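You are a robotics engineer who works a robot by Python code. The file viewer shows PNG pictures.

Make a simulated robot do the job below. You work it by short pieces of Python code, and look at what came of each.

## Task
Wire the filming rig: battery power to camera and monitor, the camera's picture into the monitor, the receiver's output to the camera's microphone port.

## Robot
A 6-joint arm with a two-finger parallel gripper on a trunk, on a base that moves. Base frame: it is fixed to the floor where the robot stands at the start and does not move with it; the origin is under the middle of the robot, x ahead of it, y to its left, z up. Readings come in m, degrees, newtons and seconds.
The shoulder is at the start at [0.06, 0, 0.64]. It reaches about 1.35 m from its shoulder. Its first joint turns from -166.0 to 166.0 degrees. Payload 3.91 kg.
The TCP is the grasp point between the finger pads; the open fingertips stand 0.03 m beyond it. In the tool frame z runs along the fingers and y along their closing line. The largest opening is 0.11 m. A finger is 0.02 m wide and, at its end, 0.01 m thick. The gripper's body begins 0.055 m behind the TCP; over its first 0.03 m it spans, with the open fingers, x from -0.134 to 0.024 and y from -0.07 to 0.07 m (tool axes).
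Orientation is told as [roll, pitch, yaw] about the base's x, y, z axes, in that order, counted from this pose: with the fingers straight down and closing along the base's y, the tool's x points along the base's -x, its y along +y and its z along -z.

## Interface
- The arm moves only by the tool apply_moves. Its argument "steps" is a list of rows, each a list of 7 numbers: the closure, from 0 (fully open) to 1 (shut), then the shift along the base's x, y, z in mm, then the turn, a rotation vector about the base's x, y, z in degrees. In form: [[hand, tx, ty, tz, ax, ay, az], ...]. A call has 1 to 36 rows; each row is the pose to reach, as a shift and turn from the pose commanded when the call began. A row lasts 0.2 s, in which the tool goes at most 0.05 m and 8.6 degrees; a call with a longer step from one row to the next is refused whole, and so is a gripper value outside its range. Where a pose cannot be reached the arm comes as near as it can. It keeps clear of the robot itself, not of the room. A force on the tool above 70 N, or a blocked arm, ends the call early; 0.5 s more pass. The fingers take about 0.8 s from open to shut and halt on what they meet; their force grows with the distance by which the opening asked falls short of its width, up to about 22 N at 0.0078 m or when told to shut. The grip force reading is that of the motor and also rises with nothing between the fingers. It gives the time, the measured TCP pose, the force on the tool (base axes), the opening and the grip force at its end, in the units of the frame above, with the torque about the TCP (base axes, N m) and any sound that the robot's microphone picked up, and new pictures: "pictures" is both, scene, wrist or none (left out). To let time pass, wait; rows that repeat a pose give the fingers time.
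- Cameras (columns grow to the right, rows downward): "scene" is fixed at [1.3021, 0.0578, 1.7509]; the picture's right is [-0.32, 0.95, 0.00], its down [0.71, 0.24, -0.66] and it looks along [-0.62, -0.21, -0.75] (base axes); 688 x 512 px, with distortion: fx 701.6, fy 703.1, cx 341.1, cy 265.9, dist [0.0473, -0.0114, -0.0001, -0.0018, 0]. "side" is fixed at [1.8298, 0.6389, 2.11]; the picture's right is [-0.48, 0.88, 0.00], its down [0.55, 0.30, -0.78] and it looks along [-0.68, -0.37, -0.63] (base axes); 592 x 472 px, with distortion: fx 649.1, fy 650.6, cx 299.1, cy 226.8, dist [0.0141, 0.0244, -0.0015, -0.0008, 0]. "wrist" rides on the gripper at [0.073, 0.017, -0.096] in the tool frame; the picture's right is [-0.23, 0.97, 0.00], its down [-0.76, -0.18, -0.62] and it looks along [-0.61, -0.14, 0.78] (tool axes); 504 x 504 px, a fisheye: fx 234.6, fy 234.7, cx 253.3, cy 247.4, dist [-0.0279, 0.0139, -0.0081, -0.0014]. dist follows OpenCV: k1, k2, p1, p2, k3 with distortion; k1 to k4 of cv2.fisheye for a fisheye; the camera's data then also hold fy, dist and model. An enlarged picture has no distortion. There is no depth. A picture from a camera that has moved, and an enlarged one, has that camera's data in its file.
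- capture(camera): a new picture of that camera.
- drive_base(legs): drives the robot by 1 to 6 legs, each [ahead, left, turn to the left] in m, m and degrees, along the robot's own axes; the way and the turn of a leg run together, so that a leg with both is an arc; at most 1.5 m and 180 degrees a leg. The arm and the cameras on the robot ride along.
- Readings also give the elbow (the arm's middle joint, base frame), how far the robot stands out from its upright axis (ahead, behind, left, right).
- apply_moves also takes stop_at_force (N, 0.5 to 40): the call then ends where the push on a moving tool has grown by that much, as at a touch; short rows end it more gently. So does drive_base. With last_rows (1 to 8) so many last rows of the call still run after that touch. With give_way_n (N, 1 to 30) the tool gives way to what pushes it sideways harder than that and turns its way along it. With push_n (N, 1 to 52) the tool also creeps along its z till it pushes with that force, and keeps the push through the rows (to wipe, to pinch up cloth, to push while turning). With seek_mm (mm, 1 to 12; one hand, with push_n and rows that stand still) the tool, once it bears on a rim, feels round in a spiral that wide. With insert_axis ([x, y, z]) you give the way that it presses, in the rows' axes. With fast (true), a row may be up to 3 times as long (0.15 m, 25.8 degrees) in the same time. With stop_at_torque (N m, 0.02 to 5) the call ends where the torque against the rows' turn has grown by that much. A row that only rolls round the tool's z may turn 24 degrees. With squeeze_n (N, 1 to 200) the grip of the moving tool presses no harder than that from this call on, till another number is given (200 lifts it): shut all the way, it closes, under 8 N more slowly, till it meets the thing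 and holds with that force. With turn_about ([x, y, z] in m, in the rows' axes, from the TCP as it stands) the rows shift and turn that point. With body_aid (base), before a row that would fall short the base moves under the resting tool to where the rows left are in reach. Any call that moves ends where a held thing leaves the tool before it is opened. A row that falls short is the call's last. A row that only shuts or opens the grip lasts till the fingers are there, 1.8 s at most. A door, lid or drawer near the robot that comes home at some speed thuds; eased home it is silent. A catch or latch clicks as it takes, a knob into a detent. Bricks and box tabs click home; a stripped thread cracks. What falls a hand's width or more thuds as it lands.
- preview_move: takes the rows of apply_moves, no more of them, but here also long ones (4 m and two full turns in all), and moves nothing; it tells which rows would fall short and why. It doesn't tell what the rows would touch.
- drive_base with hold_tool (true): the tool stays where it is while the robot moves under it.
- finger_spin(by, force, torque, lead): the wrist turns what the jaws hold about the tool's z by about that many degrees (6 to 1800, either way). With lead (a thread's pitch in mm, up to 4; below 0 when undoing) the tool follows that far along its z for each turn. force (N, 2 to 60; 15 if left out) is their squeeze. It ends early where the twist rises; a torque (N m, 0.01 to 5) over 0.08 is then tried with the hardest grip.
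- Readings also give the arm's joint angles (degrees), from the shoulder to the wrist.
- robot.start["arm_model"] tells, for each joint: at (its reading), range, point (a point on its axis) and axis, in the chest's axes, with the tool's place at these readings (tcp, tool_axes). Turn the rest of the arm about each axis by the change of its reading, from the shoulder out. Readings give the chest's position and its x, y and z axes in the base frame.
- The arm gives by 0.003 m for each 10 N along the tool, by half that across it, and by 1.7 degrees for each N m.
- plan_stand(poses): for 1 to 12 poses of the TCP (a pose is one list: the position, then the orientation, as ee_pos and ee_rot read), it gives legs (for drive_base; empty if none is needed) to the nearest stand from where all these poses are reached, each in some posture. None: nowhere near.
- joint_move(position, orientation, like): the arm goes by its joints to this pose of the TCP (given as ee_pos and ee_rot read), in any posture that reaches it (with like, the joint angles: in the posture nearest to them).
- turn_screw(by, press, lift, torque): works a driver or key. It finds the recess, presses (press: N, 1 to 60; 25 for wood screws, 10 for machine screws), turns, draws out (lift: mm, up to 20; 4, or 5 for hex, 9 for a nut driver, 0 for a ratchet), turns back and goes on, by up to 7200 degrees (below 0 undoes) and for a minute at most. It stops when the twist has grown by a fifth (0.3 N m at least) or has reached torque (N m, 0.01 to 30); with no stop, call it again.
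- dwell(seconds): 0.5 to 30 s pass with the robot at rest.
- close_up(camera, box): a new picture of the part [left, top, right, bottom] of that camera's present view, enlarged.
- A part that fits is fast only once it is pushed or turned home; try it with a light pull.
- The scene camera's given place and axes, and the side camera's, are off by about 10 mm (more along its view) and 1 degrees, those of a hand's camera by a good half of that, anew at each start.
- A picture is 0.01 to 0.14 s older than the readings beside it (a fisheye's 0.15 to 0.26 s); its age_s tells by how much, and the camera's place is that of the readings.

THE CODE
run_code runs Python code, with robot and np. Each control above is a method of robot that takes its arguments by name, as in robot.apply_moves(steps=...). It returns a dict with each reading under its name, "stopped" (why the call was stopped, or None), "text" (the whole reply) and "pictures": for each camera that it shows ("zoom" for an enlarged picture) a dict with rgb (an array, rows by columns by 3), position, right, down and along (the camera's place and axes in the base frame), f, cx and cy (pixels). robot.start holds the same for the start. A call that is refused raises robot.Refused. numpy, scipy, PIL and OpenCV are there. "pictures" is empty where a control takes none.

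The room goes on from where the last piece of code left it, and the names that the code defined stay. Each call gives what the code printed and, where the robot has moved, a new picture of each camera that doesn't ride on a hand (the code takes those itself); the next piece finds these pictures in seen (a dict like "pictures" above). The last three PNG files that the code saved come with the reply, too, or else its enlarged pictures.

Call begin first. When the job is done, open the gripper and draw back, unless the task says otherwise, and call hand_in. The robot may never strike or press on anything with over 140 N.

Request:
begin()

```text
The code runs in /workdir/runs/start0.
clock: 0.0
ee_pos: [0.5194, 0.4099, 1.1605]
ee_rot: [-0.1, -0.2, 0.0]
force: [0.6, -0.1, 0.5]
wrist_torque: [0.0, 0.0, -0.01]
finger_gap: 0.11
finger_force: 0.0
joint angles: [-41.8, 3.3, 0.0, 77.0, -0.1, 99.5, 41.8]
elbow: [0.1172, 0.0531, 1.2298]
robot x, y, heading: [-0.003, 0.0014, 0.1]
stands out: [0.656, 0.305, 0.48, 0.305]
chest position: [0.0622, 0.0015, 0.6392]
chest axes: [[1.0, 0.0, -0.0027], [0.0, 1.0, -0.0015], [0.0027, 0.0015, 1.0]]
at 0 s; pictures: scene, side
```

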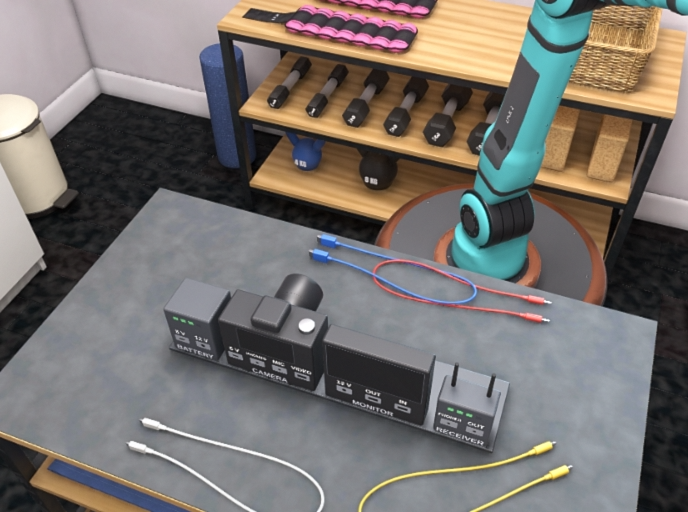

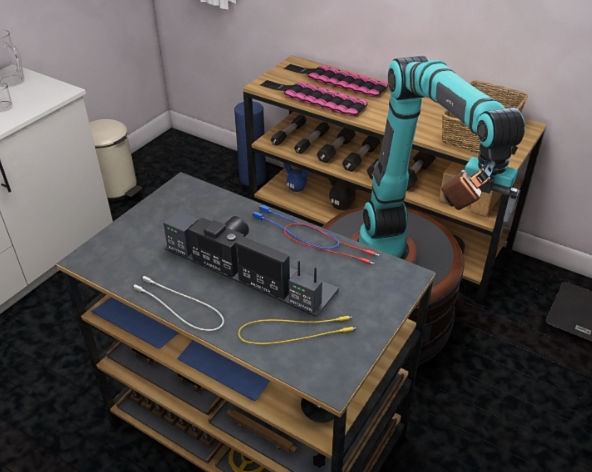

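```python
print(robot.start.keys())
for k,v in robot.start.items():
    if k not in('pictures','text'): print(k,v)
for c,p in robot.start['pictures'].items():
    print(c,{k:v for k,v in p.items() if k!='rgb'})
robot.close_up(camera='scene',box=[155,270,335,405])
robot.close_up(camera='scene',box=[320,320,520,470])
robot.close_up(camera='scene',box=[295,210,565,350])
```

```text
dict_keys(['stopped', 'text', 'clock', 'ee_pos', 'ee_rot', 'force', 'wrist_torque', 'finger_gap', 'finger_force', 'joint angles', 'elbow', 'robot x, y, heading', 'stands out', 'chest position', 'chest axes', 'pictures', 'arm_model'])
stopped None
clock 0.0
ee_pos [0.5194, 0.4099, 1.1605]
ee_rot [-0.1, -0.2, 0.0]
force [0.6, -0.1, 0.5]
wrist_torque [0.0, 0.0, -0.01]
finger_gap 0.11
finger_force 0.0
joint angles [-41.8, 3.3, 0.0, 77.0, -0.1, 99.5, 41.8]
elbow [0.1172, 0.0531, 1.2298]
robot x, y, heading [-0.003, 0.0014, 0.1]
stands out [0.656, 0.305, 0.48, 0.305]
chest position [0.0622, 0.0015, 0.6392]
chest axes [[1.0, 0.0, -0.0027], [0.0, 1.0, -0.0015], [0.0027, 0.0015, 1.0]]
arm_model {'at': [-41.8, 3.35, 0.0, 76.96, -0.12, 99.51, 41.81], 'range': [[-164.0, 164.0], [-84.0, 118.0], [0.0, 0.0], [2.0, 147.0], [-164.0, 164.0], [-115.0, 115.0], [-172.0, 172.0]], 'point': [[-0.0013, -0.0008, -0.1493], [-0.0017, -0.001, 0.0007], [0.0056, 0.0057, 0.1782], [0.0569, 0.052, 0.59], [0.1796, 0.1617, 0.6656], [0.4528, 0.4061, 0.7293], [0.4533, 0.4062, 0.6593]], 'axis': [[0.0027, 0.0015, -1.0], [-0.6666, 0.7454, -0.0006], [0.0, 0.0, 0.0], [-0.6666, 0.7454, -0.0006], [0.7343, 0.6568, 0.1714], [-0.6663, 0.7457, -0.0028], [0.0064, 0.002, -1.0]], 'slides': [False, False, False, False, False, False, False], 'tcp': [0.4542, 0.4065, 0.5243], 'tool_axes': [[-1.0, 0.0005, -0.0064], [0.0005, 1.0, 0.002], [0.0064, 0.002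, -1.0]]}
scene {'position': array([1.3021, 0.0578, 1.7509]), 'right': array([-0.3241,  0.946 ,  0.    ]), 'down': array([ 0.7113,  0.2437, -0.6593]), 'along': array([-0.6237, -0.2137, -0.7519]), 'f': 701.6, 'cx': 341.1, 'cy': 265.9, 'fy': 703.1, 'dist': array([ 0.0473, -0.0114, -0.0001, -0.0018,  0.    ]), 'model': 'radial', 'age_s': 0.077}
wrist {'position': array([0.4468, 0.4268, 1.2542]), 'right': array([ 2.281e-01,  9.736e-01, -1.000e-04]), 'down': array([ 0.7612, -0.1783,  0.6235]), 'along': array([ 0.6071, -0.1423, -0.7819]), 'f': 234.6, 'cx': 253.3, 'cy': 247.4, 'fy': 234.7, 'dist': array([-0.0279,  0.0139, -0.0081, -0.0014]), 'model': 'fisheye', 'age_s': 0.227}
side {'position': array([1.8298, 0.6389, 2.11  ]), 'right': array([-0.4797,  0.8774,  0.    ]), 'down': array([ 0.5534,  0.3025, -0.7761]), 'along': array([-0.6809, -0.3723, -0.6307]), 'f': 649.1, 'cx': 299.1, 'cy': 226.8, 'fy': 650.6, 'dist': array([ 0.0141,  0.0244, -0.0015, -0.0008,  0.    ]), 'model': 'radial', 'age_s': 0.092}
at 0 s; pictures: 002_zoom.png, 003_zoom.png, 004_zoom.png
```

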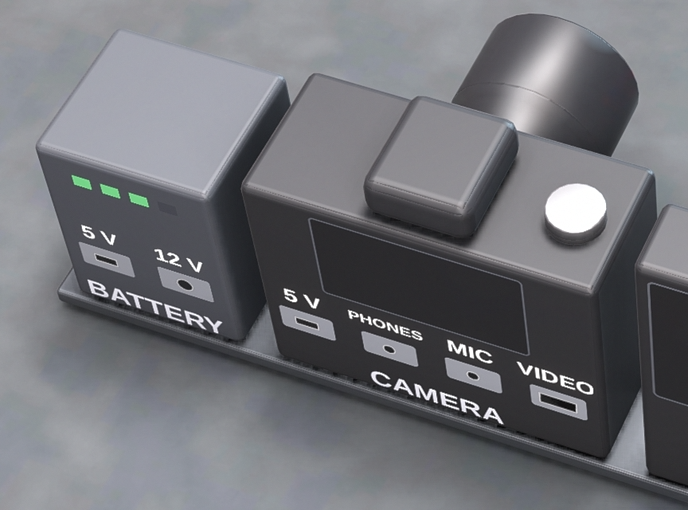

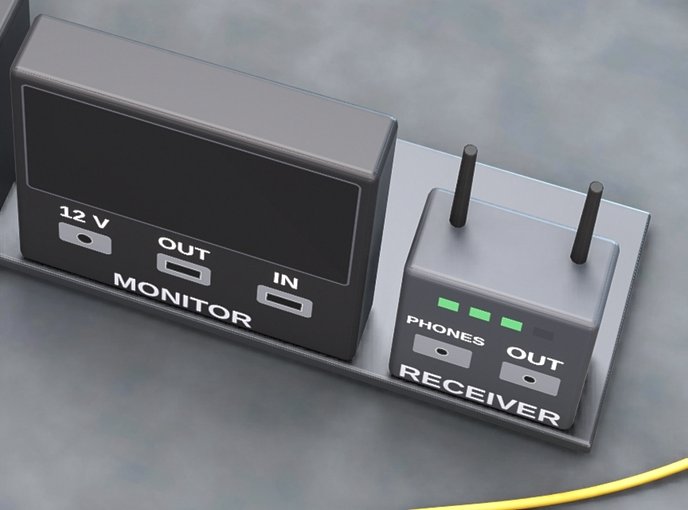

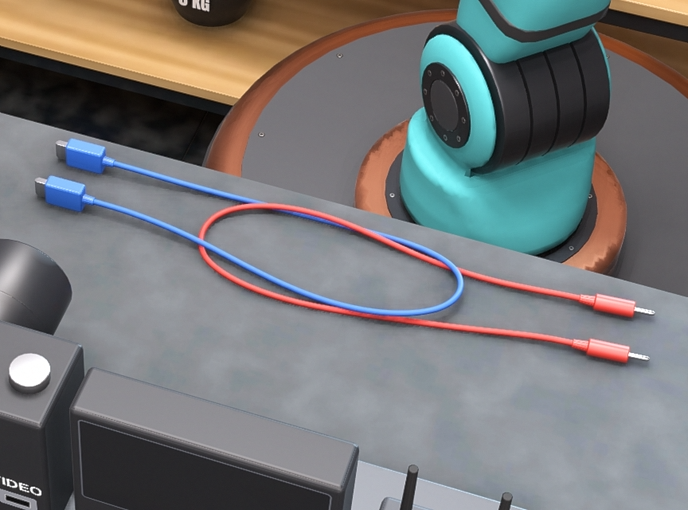

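```python
robot.close_up(camera='scene',box=[110,400,210,475])
robot.close_up(camera='scene',box=[500,425,600,500])
robot.close_up(camera='scene',box=[365,240,485,330])
```

```text
at 0 s; pictures: 005_zoom.png, 006_zoom.png, 007_zoom.png
```

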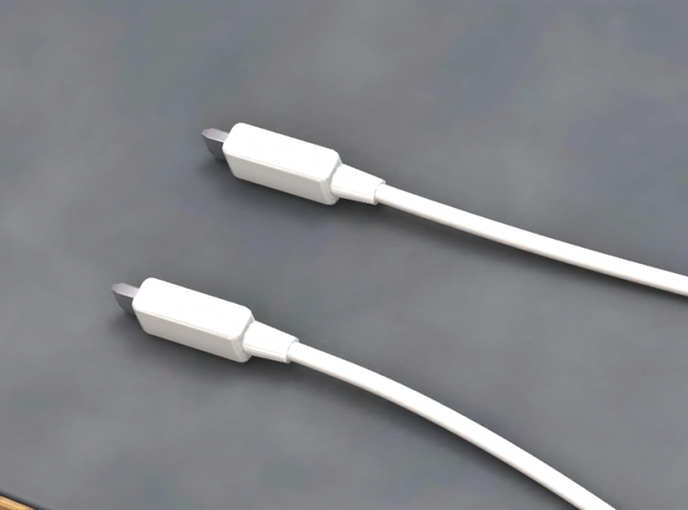

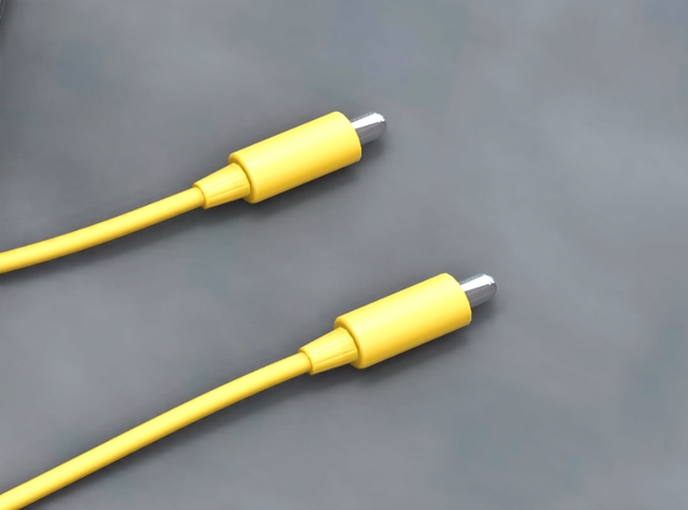

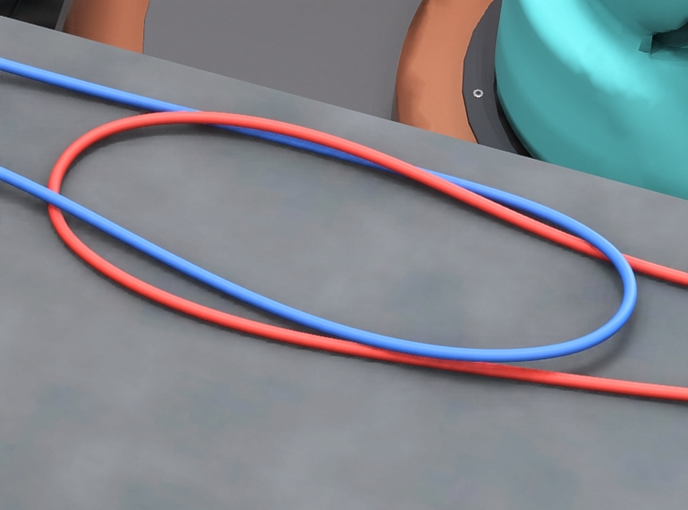

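```python
from PIL import Image
a=robot.close_up(camera='side',box=[110,170,400,400])
Image.fromarray(a['pictures']['zoom']['rgb']).save('a.png')
a=robot.close_up(camera='side',box=[240,185,390,305])
Image.fromarray(a['pictures']['zoom']['rgb']).save('b.png')
a=robot.capture(camera='wrist')
Image.fromarray(a['pictures']['wrist']['rgb']).save('c.png')
print(a['text'])
```

```text
taken
at 0 s; pictures: a.png, b.png, c.png
```

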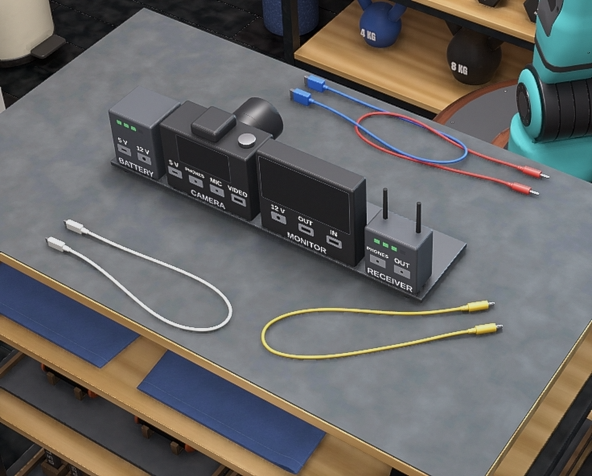

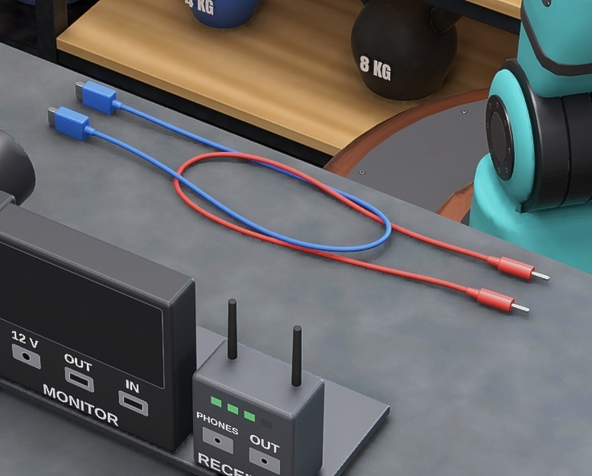

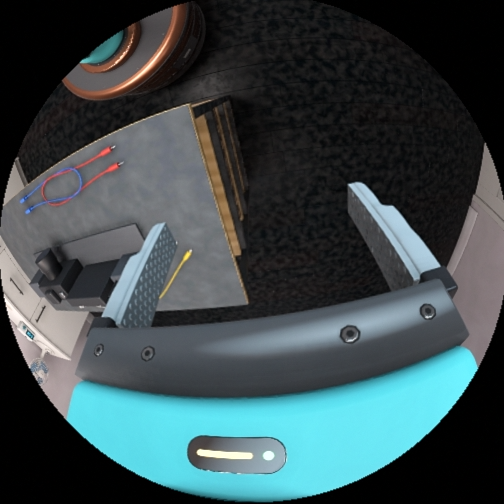

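```python
import cv2
from scipy.spatial.transform import Rotation as Rot
np.set_printoptions(precision=4,suppress=True,linewidth=160)
def Rcam(p):
    R=np.array([p['right'],p['down'],p['along']],float)
    u,s,vt=np.linalg.svd(R); return u@vt
def Kof(p): return np.array([[p['f'],0,p['cx']],[0,p.get('fy',p['f']),p['cy']],[0,0,1.]])
def ray(p,uv):
    K=Kof(p); pt=np.array([[uv]],float)
    if p.get('model')=='fisheye': n=cv2.fisheye.undistortPoints(pt,K,np.array(p['dist'],float))[0,0]
    elif p.get('dist') is not None: n=cv2.undistortPoints(pt,K,np.array(p['dist'],float))[0,0]
    else: n=np.array([(uv[0]-K[0,2])/K[0,0],(uv[1]-K[1,2])/K[1,1]])
    d=Rcam(p).T@np.array([n[0],n[1],1.]); return np.array(p['position'],float),d/np.linalg.norm(d)
def proj(p,X):
    X=np.atleast_2d(np.array(X,float)); c=(X-p['position'])@Rcam(p).T; K=Kof(p)
    if p.get('model')=='fisheye':
        r=np.hypot(c[:,0],c[:,1]); th=np.arctan2(r,c[:,2]); k=p['dist']
        td=th*(1+k[0]*th**2+k[1]*th**4+k[2]*th**6+k[3]*th**8)
        return np.c_[K[0,0]*td*c[:,0]/r+K[0,2],K[1,1]*td*c[:,1]/r+K[1,2]]
    d=p.get('dist'); d=np.zeros(5) if d is None else np.array(d,float)
    return cv2.projectPoints(c,np.zeros(3),np.zeros(3),K,d)[0][:,0]
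def tri(obs):
    A=np.zeros((3,3));b=np.zeros(3);rs=[ray(p,uv) for p,uv in obs]
    for o,d in rs:
        M=np.eye(3)-np.outer(d,d);A+=M;b+=M@o
    X=np.linalg.solve(A,b)
    return X,[round(float(np.linalg.norm(np.cross(X-o,d)))*1000,1) for o,d in rs]
def onz(p,uv,z):
    o,d=ray(p,uv); return o+d*(z-o[2])/d[2]
def zoom(cam,box,name=None):
    z=robot.close_up(camera=cam,box=[int(round(b)) for b in box])['pictures']['zoom']
    if name: Image.fromarray(z['rgb']).save(name)
    return z
S1=zoom('scene',[155,270,335,405]);S2=zoom('scene',[320,320,520,470])
print({k:v for k,v in S1.items() if k!='rgb'})
D1=zoom('side',[155,205,255,285],'a.png');D2=zoom('side',[230,235,345,327],'b.png')
```

```text
{'position': array([1.3021, 0.0578, 1.7509]), 'right': array([-0.3241,  0.946 ,  0.    ]), 'down': array([ 0.7113,  0.2437, -0.6593]), 'along': array([-0.6237, -0.2137, -0.7519]), 'f': 2657.8, 'cx': 706.2, 'cy': -15.5, 'age_s': 0.077}
at 0 s; pictures: a.png, b.png
```

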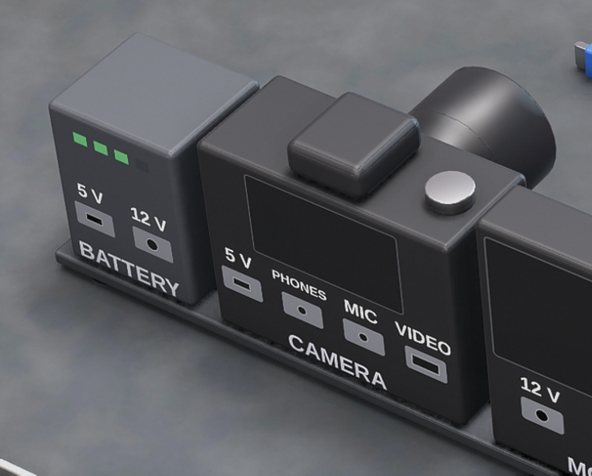

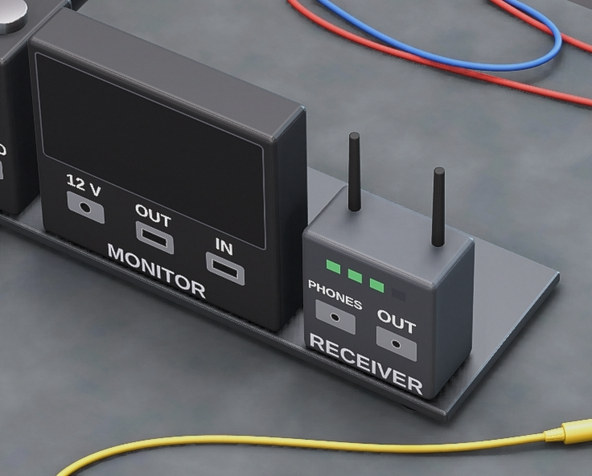

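```python
pts={'b5':((S1,(106,260)),(D1,(94,218))),'b12':((S1,(185,284.5)),(D1,(152,244))),'c5':((S1,(307,323.5)),(D1,(241.5,284))),
'cph':((S1,(389,349)),(D1,(302,310))),'cmic':((S1,(473,375.5)),(D1,(363,337))),'cvid':((S1,(559,403)),(D1,(426,364))),
'm12':((S2,(85,239)),(D2,(85.5,207))),'mout':((S2,(183,269.5)),(D2,(154,237))),'min':((S2,(284.5,301.5)),(D2,(225,268.5))),
'rph':((S2,(442,351.5)),(D2,(335,316.5))),'rout':((S2,(529.5,379)),(D2,(396,343.5))),
'ant1':((S2,(470,148)),(D2,(354,135))),'ant2':((S2,(597,186)),(D2,(440,170))),
'montopFR':((S2,(377,180)),(D2,(279,139))),'montopBR':((S2,(397,119)),(D2,(305,108))),
'plateFR':((S2,(589,445)),(D2,(445,415))),'plateBR':((S2,(650,212)),(D2,(559,272))),
'battopFL':((S1,(38,146)),(D1,(50,103))),'battopBL':((S1,(119,31)),(D1,(136,35))),'camtopFR':((S1,(618,292)),(D1,(447,250))),
'knob':((S1,(576,208)),(D1,(450,187))),'humpFL':((S1,(366,185)),(D1,(290,146))),'rectopFR':((S2,(597,326)),(D2,(435,288)))}
for k,o in pts.items(): print(k,*tri(o))
sc=robot.start['pictures']['scene'];sd=robot.start['pictures']['side']
for k,o in {'tabBL':((160,188),(181,173)),'tabBR':((657,321),(436,273)),'w1':((152,424),(148,280)),'w2':((138,446),(139,289)),'y1':((545,446),(343,319)),'y2':((560,471),(347,330)),'bl1':((327,241),(265,209.5)),'bl2':((319,255.5),(258,216)),'r1':((537,300),(371,253)),'r2':((534,318),(366,261))}.items():
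    print(k,*tri([(sc,o[0]),(sd,o[1])]))
```

```text
b5 [ 0.8381 -0.3134  0.9742] [15.7, 15.7]
b12 [ 0.8319 -0.2869  0.964 ] [15.9, 15.9]
c5 [ 0.8245 -0.244   0.951 ] [16.2, 16.2]
cph [ 0.8202 -0.2145  0.9436] [16.5, 16.5]
cmic [ 0.8167 -0.1839  0.937 ] [16.4, 16.4]
cvid [ 0.814  -0.152   0.9316] [16.5, 16.5]
m12 [ 0.8089 -0.0934  0.9213] [16.4, 16.4]
mout [ 0.8063 -0.0534  0.9158] [16.2, 16.2]
min [ 0.8042 -0.0121  0.9107] [15.8, 15.8]
rph [0.8025 0.0516 0.9051] [15.4, 15.4]
rout [0.8017 0.0864 0.9022] [15.1, 15.1]
ant1 [0.7645 0.0426 0.9923] [15.6, 15.6]
ant2 [0.764  0.0909 0.9898] [15.2, 15.2]
montopFR [0.7934 0.0145 0.9999] [17.1, 17.1]
montopBR [0.7637 0.0139 0.9973] [15.9, 15.9]
plateFR [0.8031 0.1158 0.8672] [14.7, 14.7]
plateBR [0.6809 0.12   0.8614] [16.1, 16.1]
battopFL [ 0.8409 -0.3255  1.0387] [15.5, 15.5]
battopBL [ 0.7777 -0.328   1.0307] [17.2, 17.2]
camtopFR [ 0.8133 -0.1309  1.0086] [13.2, 13.2]
knob [ 0.7796 -0.1557  1.0068] [17.2, 17.2]
humpFL [ 0.8104 -0.2187  1.0296] [17.1, 17.1]
rectopFR [0.7947 0.1047 0.9431] [14.9, 14.9]
tabBL [ 0.5706 -0.4863  0.973 ] [22.9, 22.9]
tabBR [0.4616 0.3274 0.8266] [15.2, 15.2]
w1 [ 0.9469 -0.3097  0.9285] [13.5, 13.5]
w2 [ 0.9776 -0.315   0.9206] [12.7, 12.7]
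y1 [0.772  0.181  0.8611] [10.8, 10.8]
y2 [0.8008 0.2056 0.86  ] [11.4, 11.4]
bl1 [ 0.5027 -0.2261  0.8753] [23.0, 23.0]
bl2 [ 0.5451 -0.2251  0.8809] [22.2, 22.2]
r1 [0.4942 0.1355 0.8449] [17.8, 17.8]
r2 [0.5341 0.1368 0.846 ] [17.9, 17.9]
at 0 s; pictures: none, as the robot has not moved
```

```python
R0=np.diag([-1.,1,-1])
def Rof(rpy): return Rot.from_euler('xyz',rpy,degrees=True).as_matrix()@R0
def rpyof(R): return Rot.from_matrix(R@R0).as_euler('xyz',degrees=True)
class St: pass
st=St(); st.last=robot.start; st.hand=0.0
st.p=np.array(robot.start['ee_pos'],float); st.R=Rof(robot.start['ee_rot'])
def brief(r):
    print('pos',np.array(r['ee_pos']),'rot',r['ee_rot'],'F',r['force'],'T',r['wrist_torque'],'gap',r['finger_gap'],'ff',r['finger_force'],'J',r['joint angles'],'stop:',r['stopped'])
    for l in r['text'].split('\n'):
        if not any(l.startswith(k) for k in('clock','ee_pos','ee_rot','force:','wrist_torque','finger_','joint angles','elbow','robot x','stands out','chest')): print('   >',l)
def sync(r):
    st.p=np.array(r['ee_pos'],float); st.R=Rof(r['ee_rot']); st.last=r
def mkrows(wps,hand,step=0.04,astep=7.5):
    rows=[];p0,Ra=st.p,st.R
    for p1,Rb in wps:
        p1=np.array(p1,float); rv=Rot.from_matrix(Rb@Ra.T).as_rotvec()
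        n=max(1,int(np.ceil(max(np.linalg.norm(p1-p0)/step,np.degrees(np.linalg.norm(rv))/astep))))
        for i in range(1,n+1):
            rows.append((p0+(p1-p0)*i/n,Rot.from_rotvec(rv*i/n).as_matrix()@Ra))
        p0,Ra=p1,Rb
    return rows
def torow(p,R,hand): return [float(hand)]+[float(x) for x in (p-st.p)*1000]+[float(x) for x in Rot.from_matrix(R@st.R.T).as_rotvec(degrees=True)]
def path(wps,hand=None,step=0.04,astep=7.5,quiet=False,hold=0,**kw):
    if hand is not None: st.hand=hand
    rows=mkrows(wps,st.hand,step,astep); rows+= [rows[-1]]*hold
    while rows:
        ch,rows=rows[:36],rows[36:]
        r=robot.apply_moves(steps=[torow(p,R,st.hand) for p,R in ch],**kw)
        st.last=r
        if r['stopped'] or 'push_n' in kw or 'give_way_n' in kw:
            sync(r); break
        st.p,st.R=ch[-1]
    if not quiet or r['stopped']: brief(r)
    return r
def go(p=None,rpy=None,R=None,**kw):
    if R is None: R=st.R if rpy is None else Rof(rpy)
    return path([(st.p if p is None else p,R)],**kw)
def prev(wps):
    rows=[torow(np.array(p,float),R,st.hand) for p,R in wps]
    print(robot.preview_move(steps=rows)['text'])
def wcap(name=None,scale=2):
    a=robot.capture(camera='wrist'); p=a['pictures']['wrist']
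    p['tcp']=np.array(st.last['ee_pos']);p['Rt']=Rof(st.last['ee_rot'])
    if name: Image.fromarray(p['rgb']).resize((504*scale,504*scale),Image.LANCZOS).save(name)
    return p
zoom('side',[420,110,550,240],'a.png')
go([0.62,0.0,1.16],[0,0,0])
W1=wcap('b.png')
```

```text
pos [ 0.6205 -0.0034  1.1595] rot [0.0, -0.1, 0.0] F [-1.2, -0.8, 0.9] T [0.0, 0.0, 0.02] gap 0.11 ff 0.2 J [0.3, -2.2, 0.0, 83.0, 0.0, 99.0, -0.3] stop: None
   > joints allow a turn about the tool's z of: [170.0, -170.0]
at 3 s; pictures: scene, side, a.png, b.png
```

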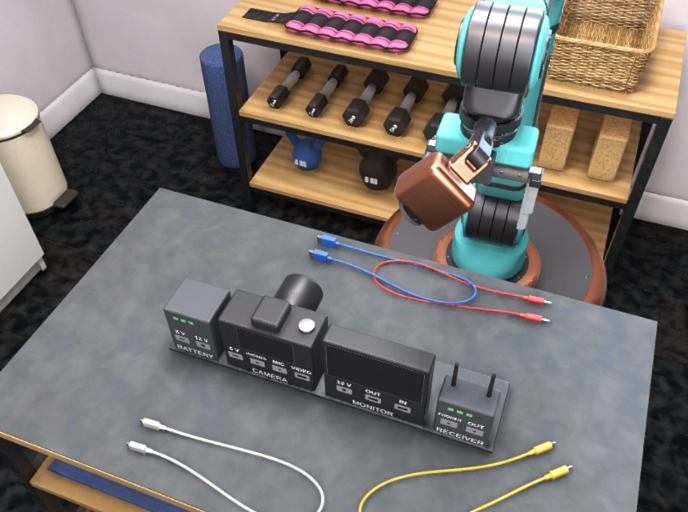

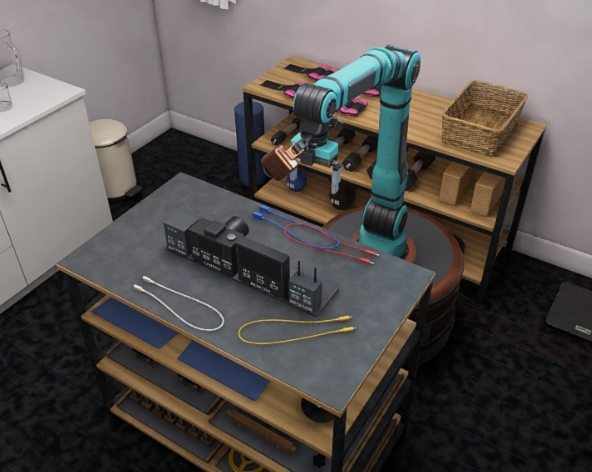

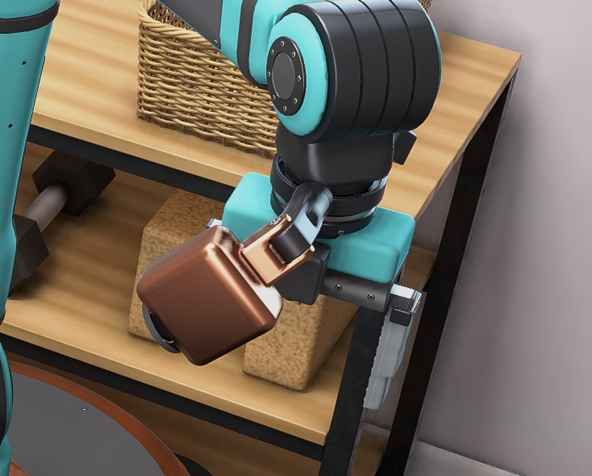

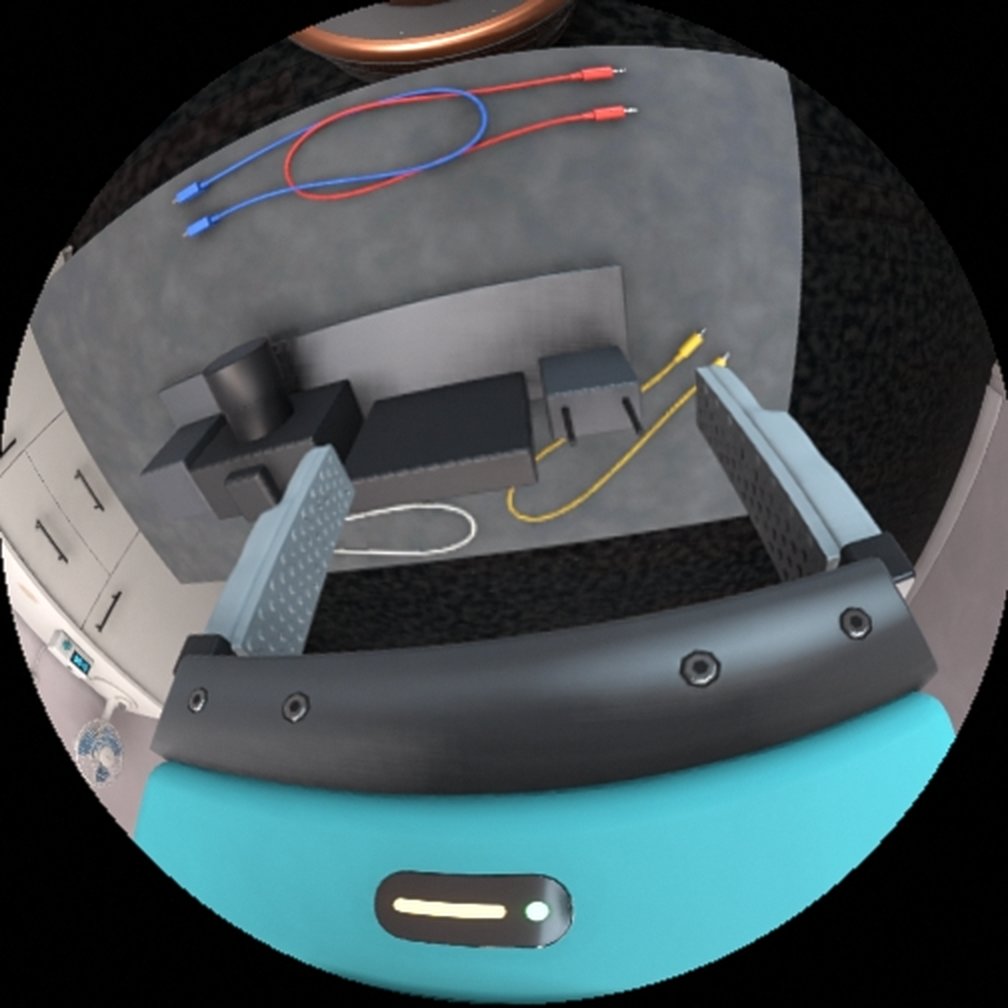

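```python
def Rg(yaw,tilt=0,roll=0):
    # yaw: heading of the copper side (plug's forward); tilt: fingers lean forward; roll about the forward axis
    return Rot.from_euler('z',yaw,degrees=True).as_matrix()@Rot.from_euler('x',roll,degrees=True).as_matrix()@Rot.from_euler('y',-tilt,degrees=True).as_matrix()@R0
print(Rg(0,20)[:,2])
go([0.75,-0.2,1.16],R=Rg(-90,0))
zoom('side',[190,90,350,220],'a.png')
W2=wcap('b.png')
prev([([0.9,-0.25,1.16],Rg(-135,0)),([0.9,-0.25,1.16],Rg(-178,0)),([0.9,-0.25,1.08],Rg(-178,15)),([0.82,-0.25,0.9],Rg(-178,25))])
```

```text
[ 0.342   0.     -0.9397]
pos [ 0.7502 -0.2016  1.161 ] rot [0.4, 0.2, -89.9] F [0.0, 0.4, -1.2] T [0.04, 0.04, 0.0] gap 0.11 ff 0.2 J [16.4, 14.0, 0.0, 63.3, 0.3, 102.3, 73.4] stop: None
   > joints allow a turn about the tool's z of: [80.0, -230.0]
would fall short: row 1, 2, 3, 4 (row 1: joint 5 at its end (1 is at the shoulder); short by 0.007 m and 2.0 degrees; no clear posture reaches the last pose from here; it does with the base 0.1 m ahead and 0.0 to the left; it does with the tool turned by [10.0, -10.0, -4.0] degrees about the base axes; with body_aid the robot looks for a place from which the rows are in reach)
at 7 s; pictures: scene, side, a.png, b.png
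```

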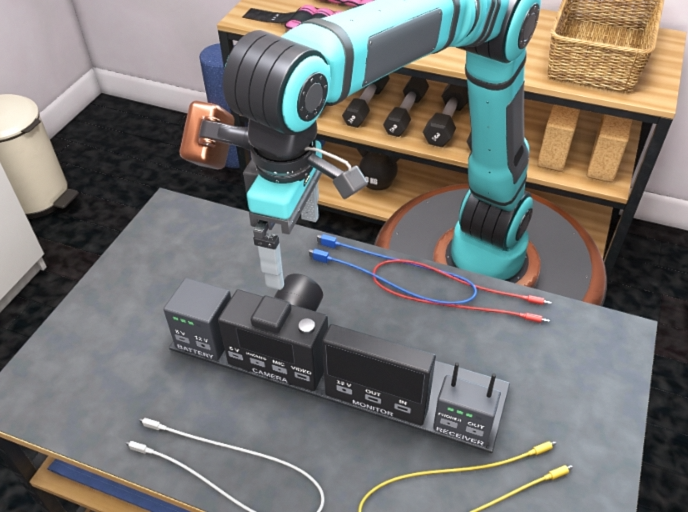

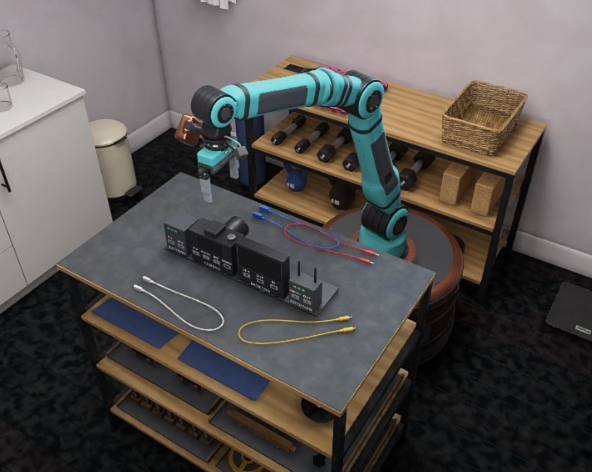

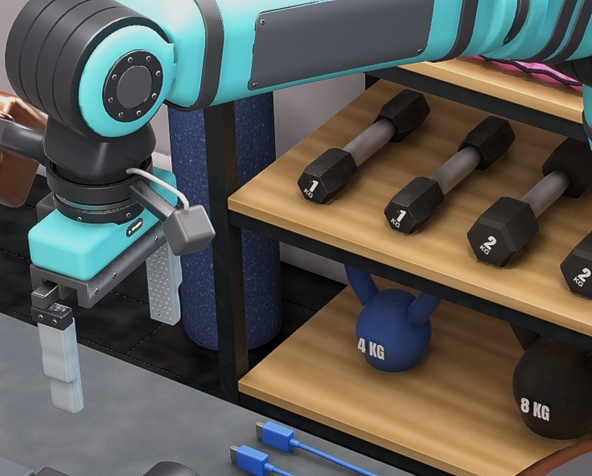

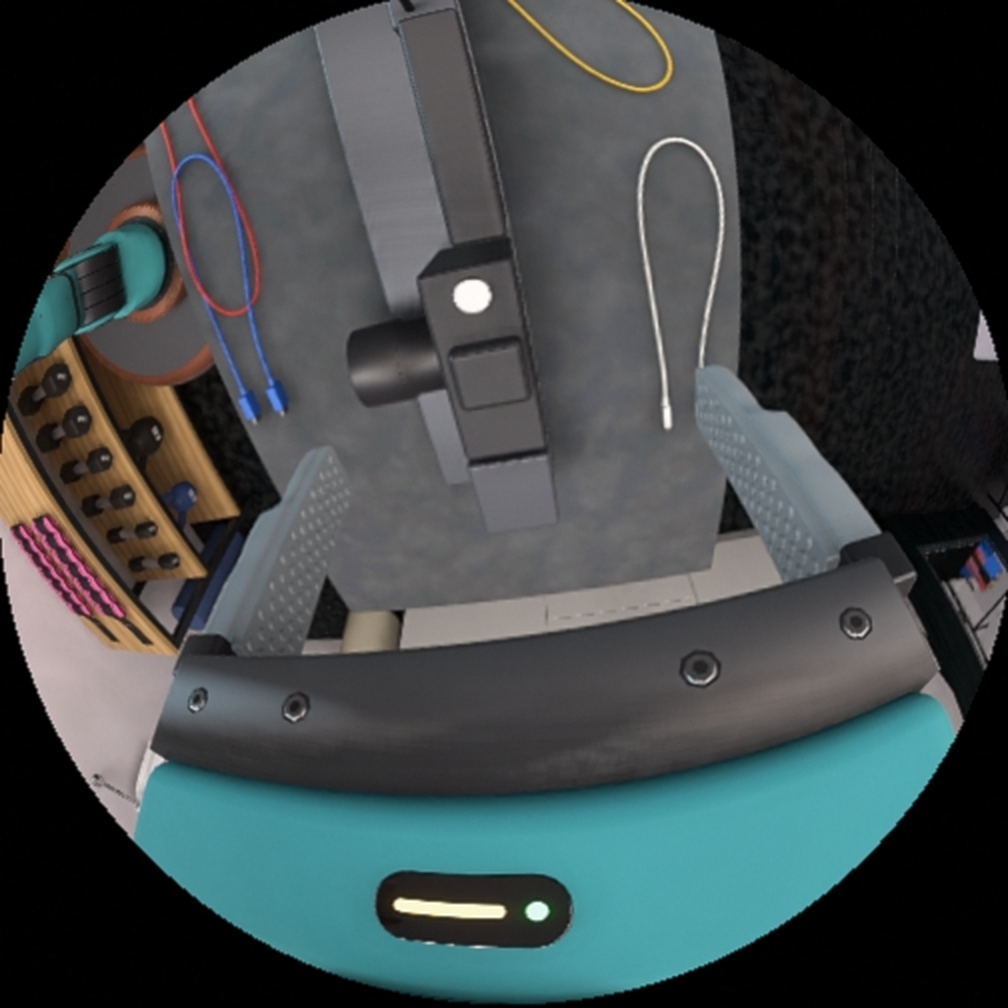

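```python
from scipy.optimize import least_squares
AM=robot.start['arm_model']
def fk_ch(q,full=False):
    R=np.eye(3);t=np.zeros(3);P=[]
    for i in range(7):
        a=np.array(AM['axis'][i]);p=np.array(AM['point'][i])
        P.append(R@p+t)
        if np.linalg.norm(a)<.5: continue
        Ri=Rot.from_rotvec(a/np.linalg.norm(a)*np.radians(q[i]-AM['at'][i])).as_matrix()
        t=R@(p-Ri@p)+t;R=R@Ri
    out=R@np.array(AM['tcp'])+t,R@np.array(AM['tool_axes']).T
    return (out+(P,)) if full else out
def ik(p,R,base=(0,0,0),q0=None):
    Rb=Rot.from_euler('z',base[2],degrees=True).as_matrix(); c=np.array([base[0],base[1],0])+Rb@np.array([0.065,0,0.639])
    pc=Rb.T@(np.array(p)-c);Rc=Rb.T@R
    if q0 is None:
        j1=-np.degrees(np.arctan2(pc[1],pc[0])); yw=np.degrees(np.arctan2(-Rc[1,0],-Rc[0,0]))
        q0=[j1,20,70,0,90,(-yw-j1+180)%360-180]
    def f(x):
        a,b=fk_ch([x[0],x[1],0,*x[2:]]); return np.r_[a-pc,0.3*Rot.from_matrix(b@Rc.T).as_rotvec()]
    s=least_squares(f,q0); return np.round(s.x,1),round(float(np.linalg.norm(s.fun)),4)
print(ik([0.7502,-0.2016,1.161],Rg(-90)))
for y in(-0.33,-0.17,0.08):
  for t in (0,15,25):
    print(y,t,ik([0.81,y,0.9],Rg(180,t)), ik([0.85,y,1.05],Rg(180,t)))
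print(ik([0.9,-0.25,1.16],Rg(-135)))
for k,o in {'knob':((W2,(472/2-.25,296/2-.25)),(S1,(576,208))),'plateBR':((W1,(620/2,266/2)),(S2,(650,212))),'r1':((W1,(596/2,74/2)),(sc,(537,300))),'w1':((W2,(667/2,415/2)),(sc,(152,424))),'bl2':((W2,(277/2,397/2)),(W1,(198/2,226/2))),'ant2':((W1,(641/2,431/2)),(S2,(597,186)))}.items(): print(k,*tri(o))
```

```text
(array([ 16.1,  14.4,  63.2,  -0.1, 102.5,  73.8]), 0.0)
-0.33 0 (array([ 23.7,  22.7,  78.9,  -0.1,  78.5, 156.3]), 0.0) (array([ 22.6,  27.6,  55.6,  -0.1,  96.8, 157.4]), 0.0)
-0.33 15 (array([ 22.3,  27.9,  71.7,  -5.8,  94.4, 158. ]), 0.0) (array([ 21.3,  34.4,  45.3,  -6.1, 114.3, 156.9]), 0.0)
-0.33 25 (array([ 21.5,  31.5,  67.2,  -9.3, 104.7, 158. ]), 0.0) (array([ 20.6,  39.2,  38.3, -10.7, 125.8, 155. ]), 0.0)
-0.17 0 (array([ 12.7,  17.7,  86.2,  -0.1,  76.2, 167.4]), 0.0) (array([ 12. ,  21.8,  64.7,  -0.1,  93.7, 168. ]), 0.0)
-0.17 15 (array([ 11.9,  23. ,  79.3,  -3.2,  92.5, 168.4]), 0.0) (array([ 11.3,  28. ,  55.9,  -3.2, 111. , 168. ]), 0.0)
-0.17 25 (array([ 11.4,  26.5,  75.2,  -5. , 103. , 168.6]), 0.0) (array([ 10.9,  32.1,  50.5,  -5.5, 122. , 167.2]), 0.0)
0.08 0 (array([  -6.2,   16.3,   88.2,   -0.1,   75.6, -173.7]), 0.0) (array([  -5.9,   20.2,   67. ,   -0.1,   92.9, -174.1]), 0.0)
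0.08 15 (array([  -5.8,   21.6,   81.3,    1.4,   92.1, -174.3]), 0.0) (array([  -5.6,   26.4,   58.5,    1.5,  110.2, -174.1]), 0.0)
0.08 25 (array([  -5.6,   25.2,   77.3,    2.4,  102.6, -174.4]), 0.0) (array([  -5.3,   30.4,   53.3,    2.6,  121.3, -173.8]), 0.0)
(array([ 16.5,  39.1,  23.5,  -0.1, 117.5, 118.5]), 0.0)
knob [ 0.7202 -0.2038  0.8938] [7.1, 7.1]
plateBR [0.6514 0.1114 0.7894] [6.1, 6.1]
r1 [0.441  0.1324 0.7558] [3.9, 3.9]
w1 [ 0.895  -0.3957  0.7958] [14.4, 14.4]
bl2 [ 0.4804 -0.2715  0.8396] [5.8, 5.8]
ant2 [0.7505 0.081  0.9438] [5.1, 5.1]
at 7 s; pictures: none, as the robot has not moved
```

```python
go([0.86,-0.25,1.10],R=Rg(-135,0))
W3=wcap('a.png')
go([0.90,-0.27,1.06],R=Rg(-180,0))
W4=wcap('b.png')
```

```text
pos [ 0.8602 -0.2502  1.1002] rot [0.1, 0.0, -135.0] F [0.5, 0.2, 0.2] T [0.02, -0.03, 0.03] gap 0.11 ff 0.1 J [17.4, 26.7, 0.0, 51.0, 0.0, 102.0, 117.7] stop: None
   > joints allow a turn about the tool's z of: [40.0, -280.0]
pos [ 0.9002 -0.271   1.0611] rot [-0.1, 0.1, 180.0] F [-0.4, -0.7, 0.1] T [0.03, 0.01, 0.0] gap 0.11 ff 0.0 J [17.9, 31.2, 0.0, 47.9, 0.1, 100.5, 162.1] stop: None
   > joints allow a turn about the tool's z of: [0.0, -330.0]
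at 10 s; pictures: scene, side, a.png, b.png
```

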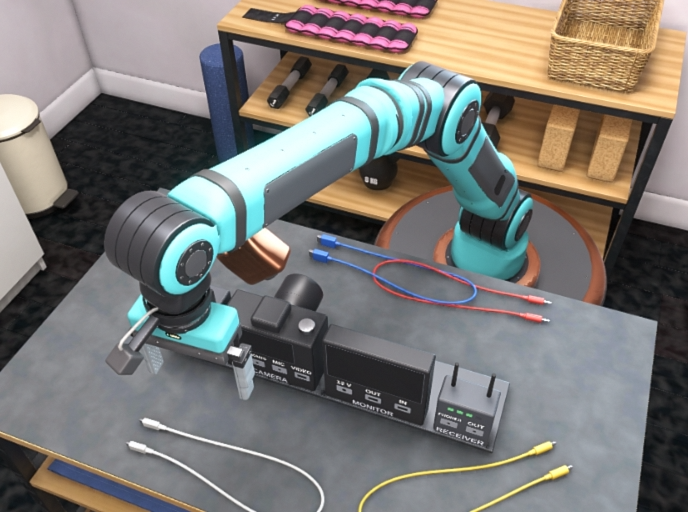

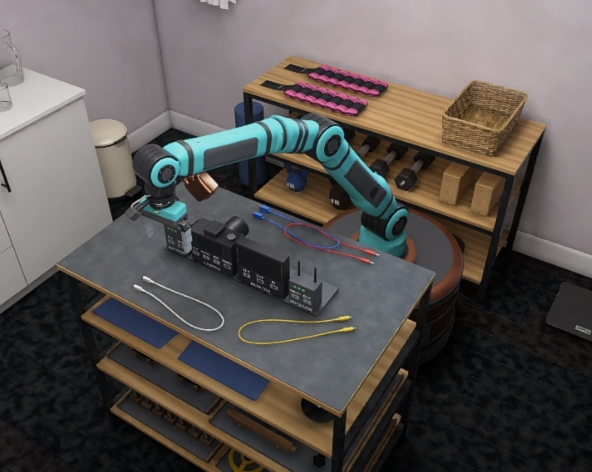

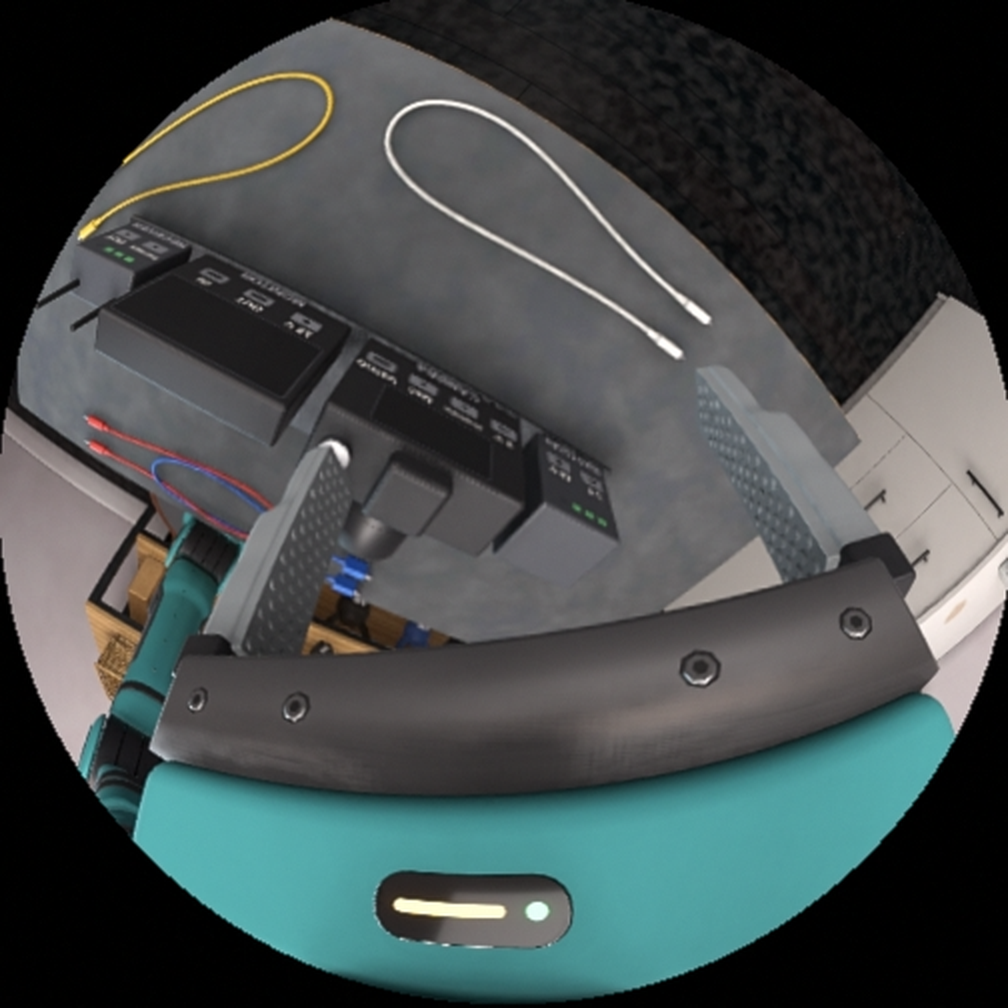

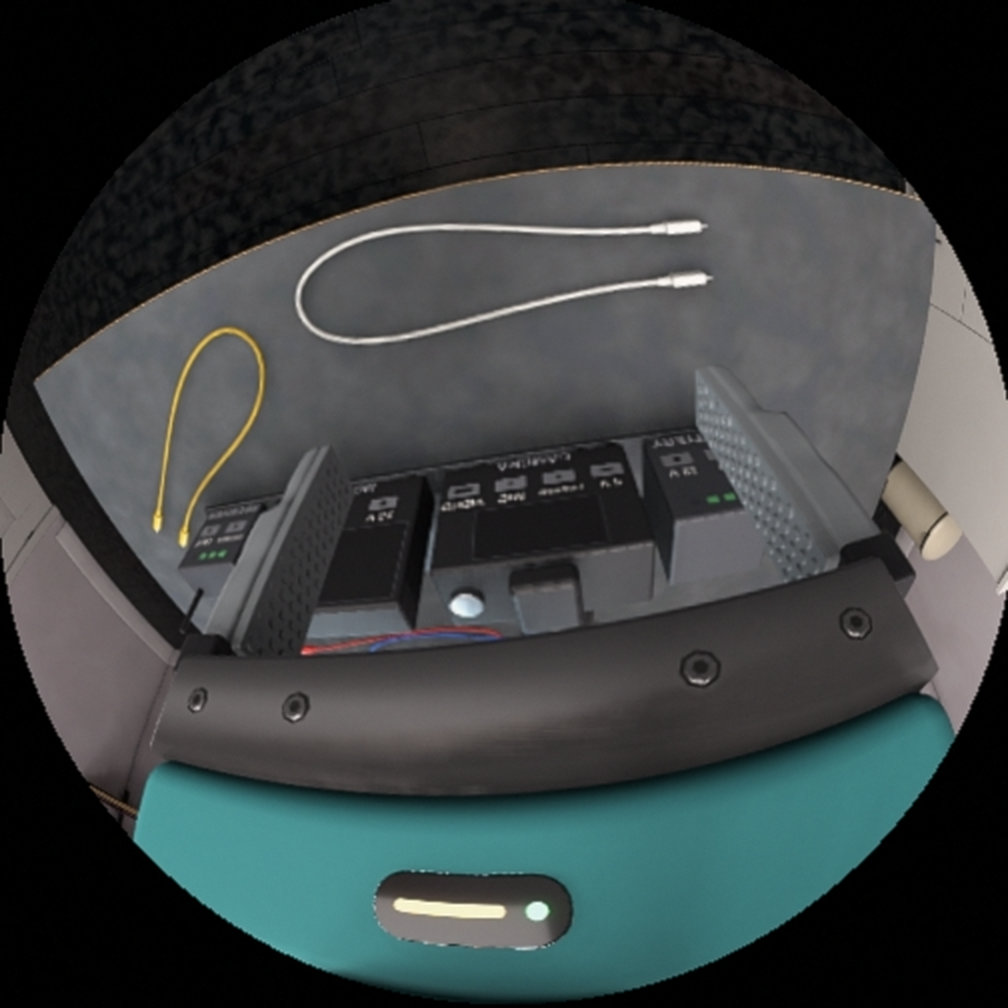

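```python
def h(u,v): return (u/2-.25,v/2-.25)
OBS={k:list(o) for k,o in pts.items()}
def add(k,p,uv): OBS.setdefault(k,[]).append((p,uv))
for k,o in {'tabBL':((160,188),(181,173)),'tabBR':((657,321),(436,273)),'w1':((152,424),(148,280)),'w2':((138,446),(139,289)),'y1':((545,446),(343,319)),'y2':((560,471),(347,330)),'bl1':((327,241),(265,209.5)),'bl2':((319,255.5),(258,216)),'r1':((537,300),(371,253)),'r2':((534,318),(366,261))}.items():
    add(k,sc,o[0]);add(k,sd,o[1])
for k,uv in {'plateBR':(620,266),'r1':(596,74),'r2':(609,113),'bl1':(189,193),'bl2':(198,226),'ant1':(571,441),'ant2':(641,431),'y1':(691,345),'tabBR':(786,64)}.items(): add(k,W1,h(*uv))
for k,uv in {'knob':(472,296),'w1':(667,415),'bl1':(248,407),'bl2':(277,397)}.items(): add(k,W2,h(*uv))
for k,uv in {'w1':(669,347),'w2':(698,311),'b5':(591,481),'b12':(558,461),'c5':(504,429),'cph':(464,406),'cmic':(423,383),'cvid':(380,360),'m12':(305,320),'mout':(258,297),'min':(213,276),'rph':(156,247),'rout':(128,235),'ant1':(73,328),'ant2':(36,305)}.items(): add(k,W3,h(*uv))
for k,uv in {'w1':(689,279),'w2':(684,228),'b12':(678,459),'c5':(606,469),'cph':(558,477),'cmic':(510,483),'cvid':(462,491),'m12':(383,503),'rph':(236,526),'rout':(210,530),'knob':(466,605),'y1':(184,536),'y2':(158,522)}.items(): add(k,W4,h(*uv))
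# nominal wrist mount from a picture
def camname(p):
    if 'tcp' in p: return 'w'
    return 'scene' if abs(p['position'][0]-1.3021)<.02 else 'side'
CAL={'w':np.zeros(6),'scene':np.zeros(6),'side':np.zeros(6)}
def cal(p,C=None):
    C=CAL if C is None else C
    n=camname(p);c=C[n];q=dict(p);R=Rcam(p)
    if n=='w':
        Rt=p['Rt']; dR=Rt@Rot.from_rotvec(c[3:]).as_matrix()@Rt.T; q['position']=p['position']+Rt@c[:3]
    else:
        dR=Rot.from_rotvec(c[3:]).as_matrix(); q['position']=p['position']+c[:3]
    R=R@dR.T; q['right'],q['down'],q['along']=R
    return q
def ba(OBS,extra=None,verbose=True):
    ks=[k for k in OBS if len(OBS[k])>1]
    X0=np.array([tri([(cal(p),uv) for p,uv in OBS[k]])[0] for k in ks])
    views={}
    for i,k in enumerate(ks):
        for p,uv in OBS[k]: views.setdefault(id(p),(p,[],[])); views[id(p)][1].append(i); views[id(p)][2].append(uv)
    def f(x,det=False):
        C={'w':x[:6],'scene':x[6:12],'side':x[12:18]};X=x[18:].reshape(-1,3);res=[];D=[]
        for p,ii,uv in views.values():
            e=(proj(cal(p,C),X[ii])-np.array(uv))/p['f']
            s=p.get('sig',0.003 if 'tcp' in p else 0.001)
            res.append(e.ravel()/s)
            if det: D+=[(ks[i],camname(p),np.round(ee*1000,1)) for i,ee in zip(ii,e) if np.linalg.norm(ee)>2.5*s]
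        res+=[x[:3]/.005,x[3:6]/.01,x[6:9]/.012,x[9:12]/.018,x[12:15]/.012,x[15:18]/.018]
        if extra: res.append(extra(dict(zip(ks,X)),C))
        return D if det else np.concatenate(res)
    s=least_squares(f,np.r_[CAL['w'],CAL['scene'],CAL['side'],X0.ravel()],loss='soft_l1',x_scale=0.01)
    x=s.x;CAL.update({'w':x[:6],'scene':x[6:12],'side':x[12:18]})
    if verbose:
        print('rms',np.sqrt(np.mean(s.fun**2)))
        for k,c in CAL.items(): print(k,c[:3]*1000,np.degrees(c[3:]))
        print(f(x,True))
    return dict(zip(ks,x[18:].reshape(-1,3)))
import time;t=time.time()
P=ba(OBS)
for k,v in P.items(): print(k,v)
print(time.time()-t)
```

```text
rms 0.6055984306010871
w [-4.455  -1.5846 -0.1603] [ 0.0216 -0.7573  0.3388]
scene [-3.1825 -4.2061  3.2833] [-1.6863  1.2818 -0.7715]
side [ 4.7834 -0.0585 -5.376 ] [-0.6175 -0.0144  0.4022]
[('camtopFR', 'side', array([ 3.4, -1. ])), ('y1', 'side', array([ 2.6, -1.5]))]
b5 [ 0.7526 -0.4036  0.8837]
b12 [ 0.7523 -0.369   0.8803]
c5 [ 0.7559 -0.3131  0.8811]
cph [ 0.7573 -0.2766  0.881 ]
cmic [ 0.7583 -0.2404  0.8792]
cvid [ 0.7601 -0.2032  0.8795]
m12 [ 0.7623 -0.1368  0.8776]
mout [ 0.7636 -0.0927  0.8768]
min [ 0.7651 -0.0476  0.8762]
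rph [0.7685 0.0202 0.8755]
rout [0.77   0.057  0.8752]
ant1 [0.7373 0.0153 0.975 ]
ant2 [0.7401 0.0662 0.9751]
montopFR [ 0.7639 -0.0154  0.9779]
montopBR [ 0.7346 -0.0146  0.9787]
plateFR [0.7715 0.0866 0.8386]
plateBR [0.6507 0.0926 0.841 ]
battopFL [ 0.7512 -0.4213  0.9494]
battopBL [ 0.6848 -0.4198  0.9471]
camtopFR [ 0.7638 -0.1736  0.9684]
knob [ 0.7279 -0.2029  0.9642]
humpFL [ 0.7494 -0.278   0.976 ]
rectopFR [0.7673 0.0777 0.9219]
tabBL [ 0.3962 -0.644   0.8365]
tabBR [0.4486 0.3049 0.8273]
w1 [ 0.8779 -0.3984  0.8395]
w2 [ 0.916  -0.3996  0.8386]
y1 [0.7418 0.1559 0.8364]
y2 [0.7726 0.1806 0.8372]
bl1 [ 0.4469 -0.2724  0.8452]
bl2 [ 0.4856 -0.2743  0.8448]
r1 [0.4687 0.1097 0.8356]
r2 [0.5081 0.1112 0.835 ]
12.319620370864868
at 10 s; pictures: none, as the robot has not moved
```

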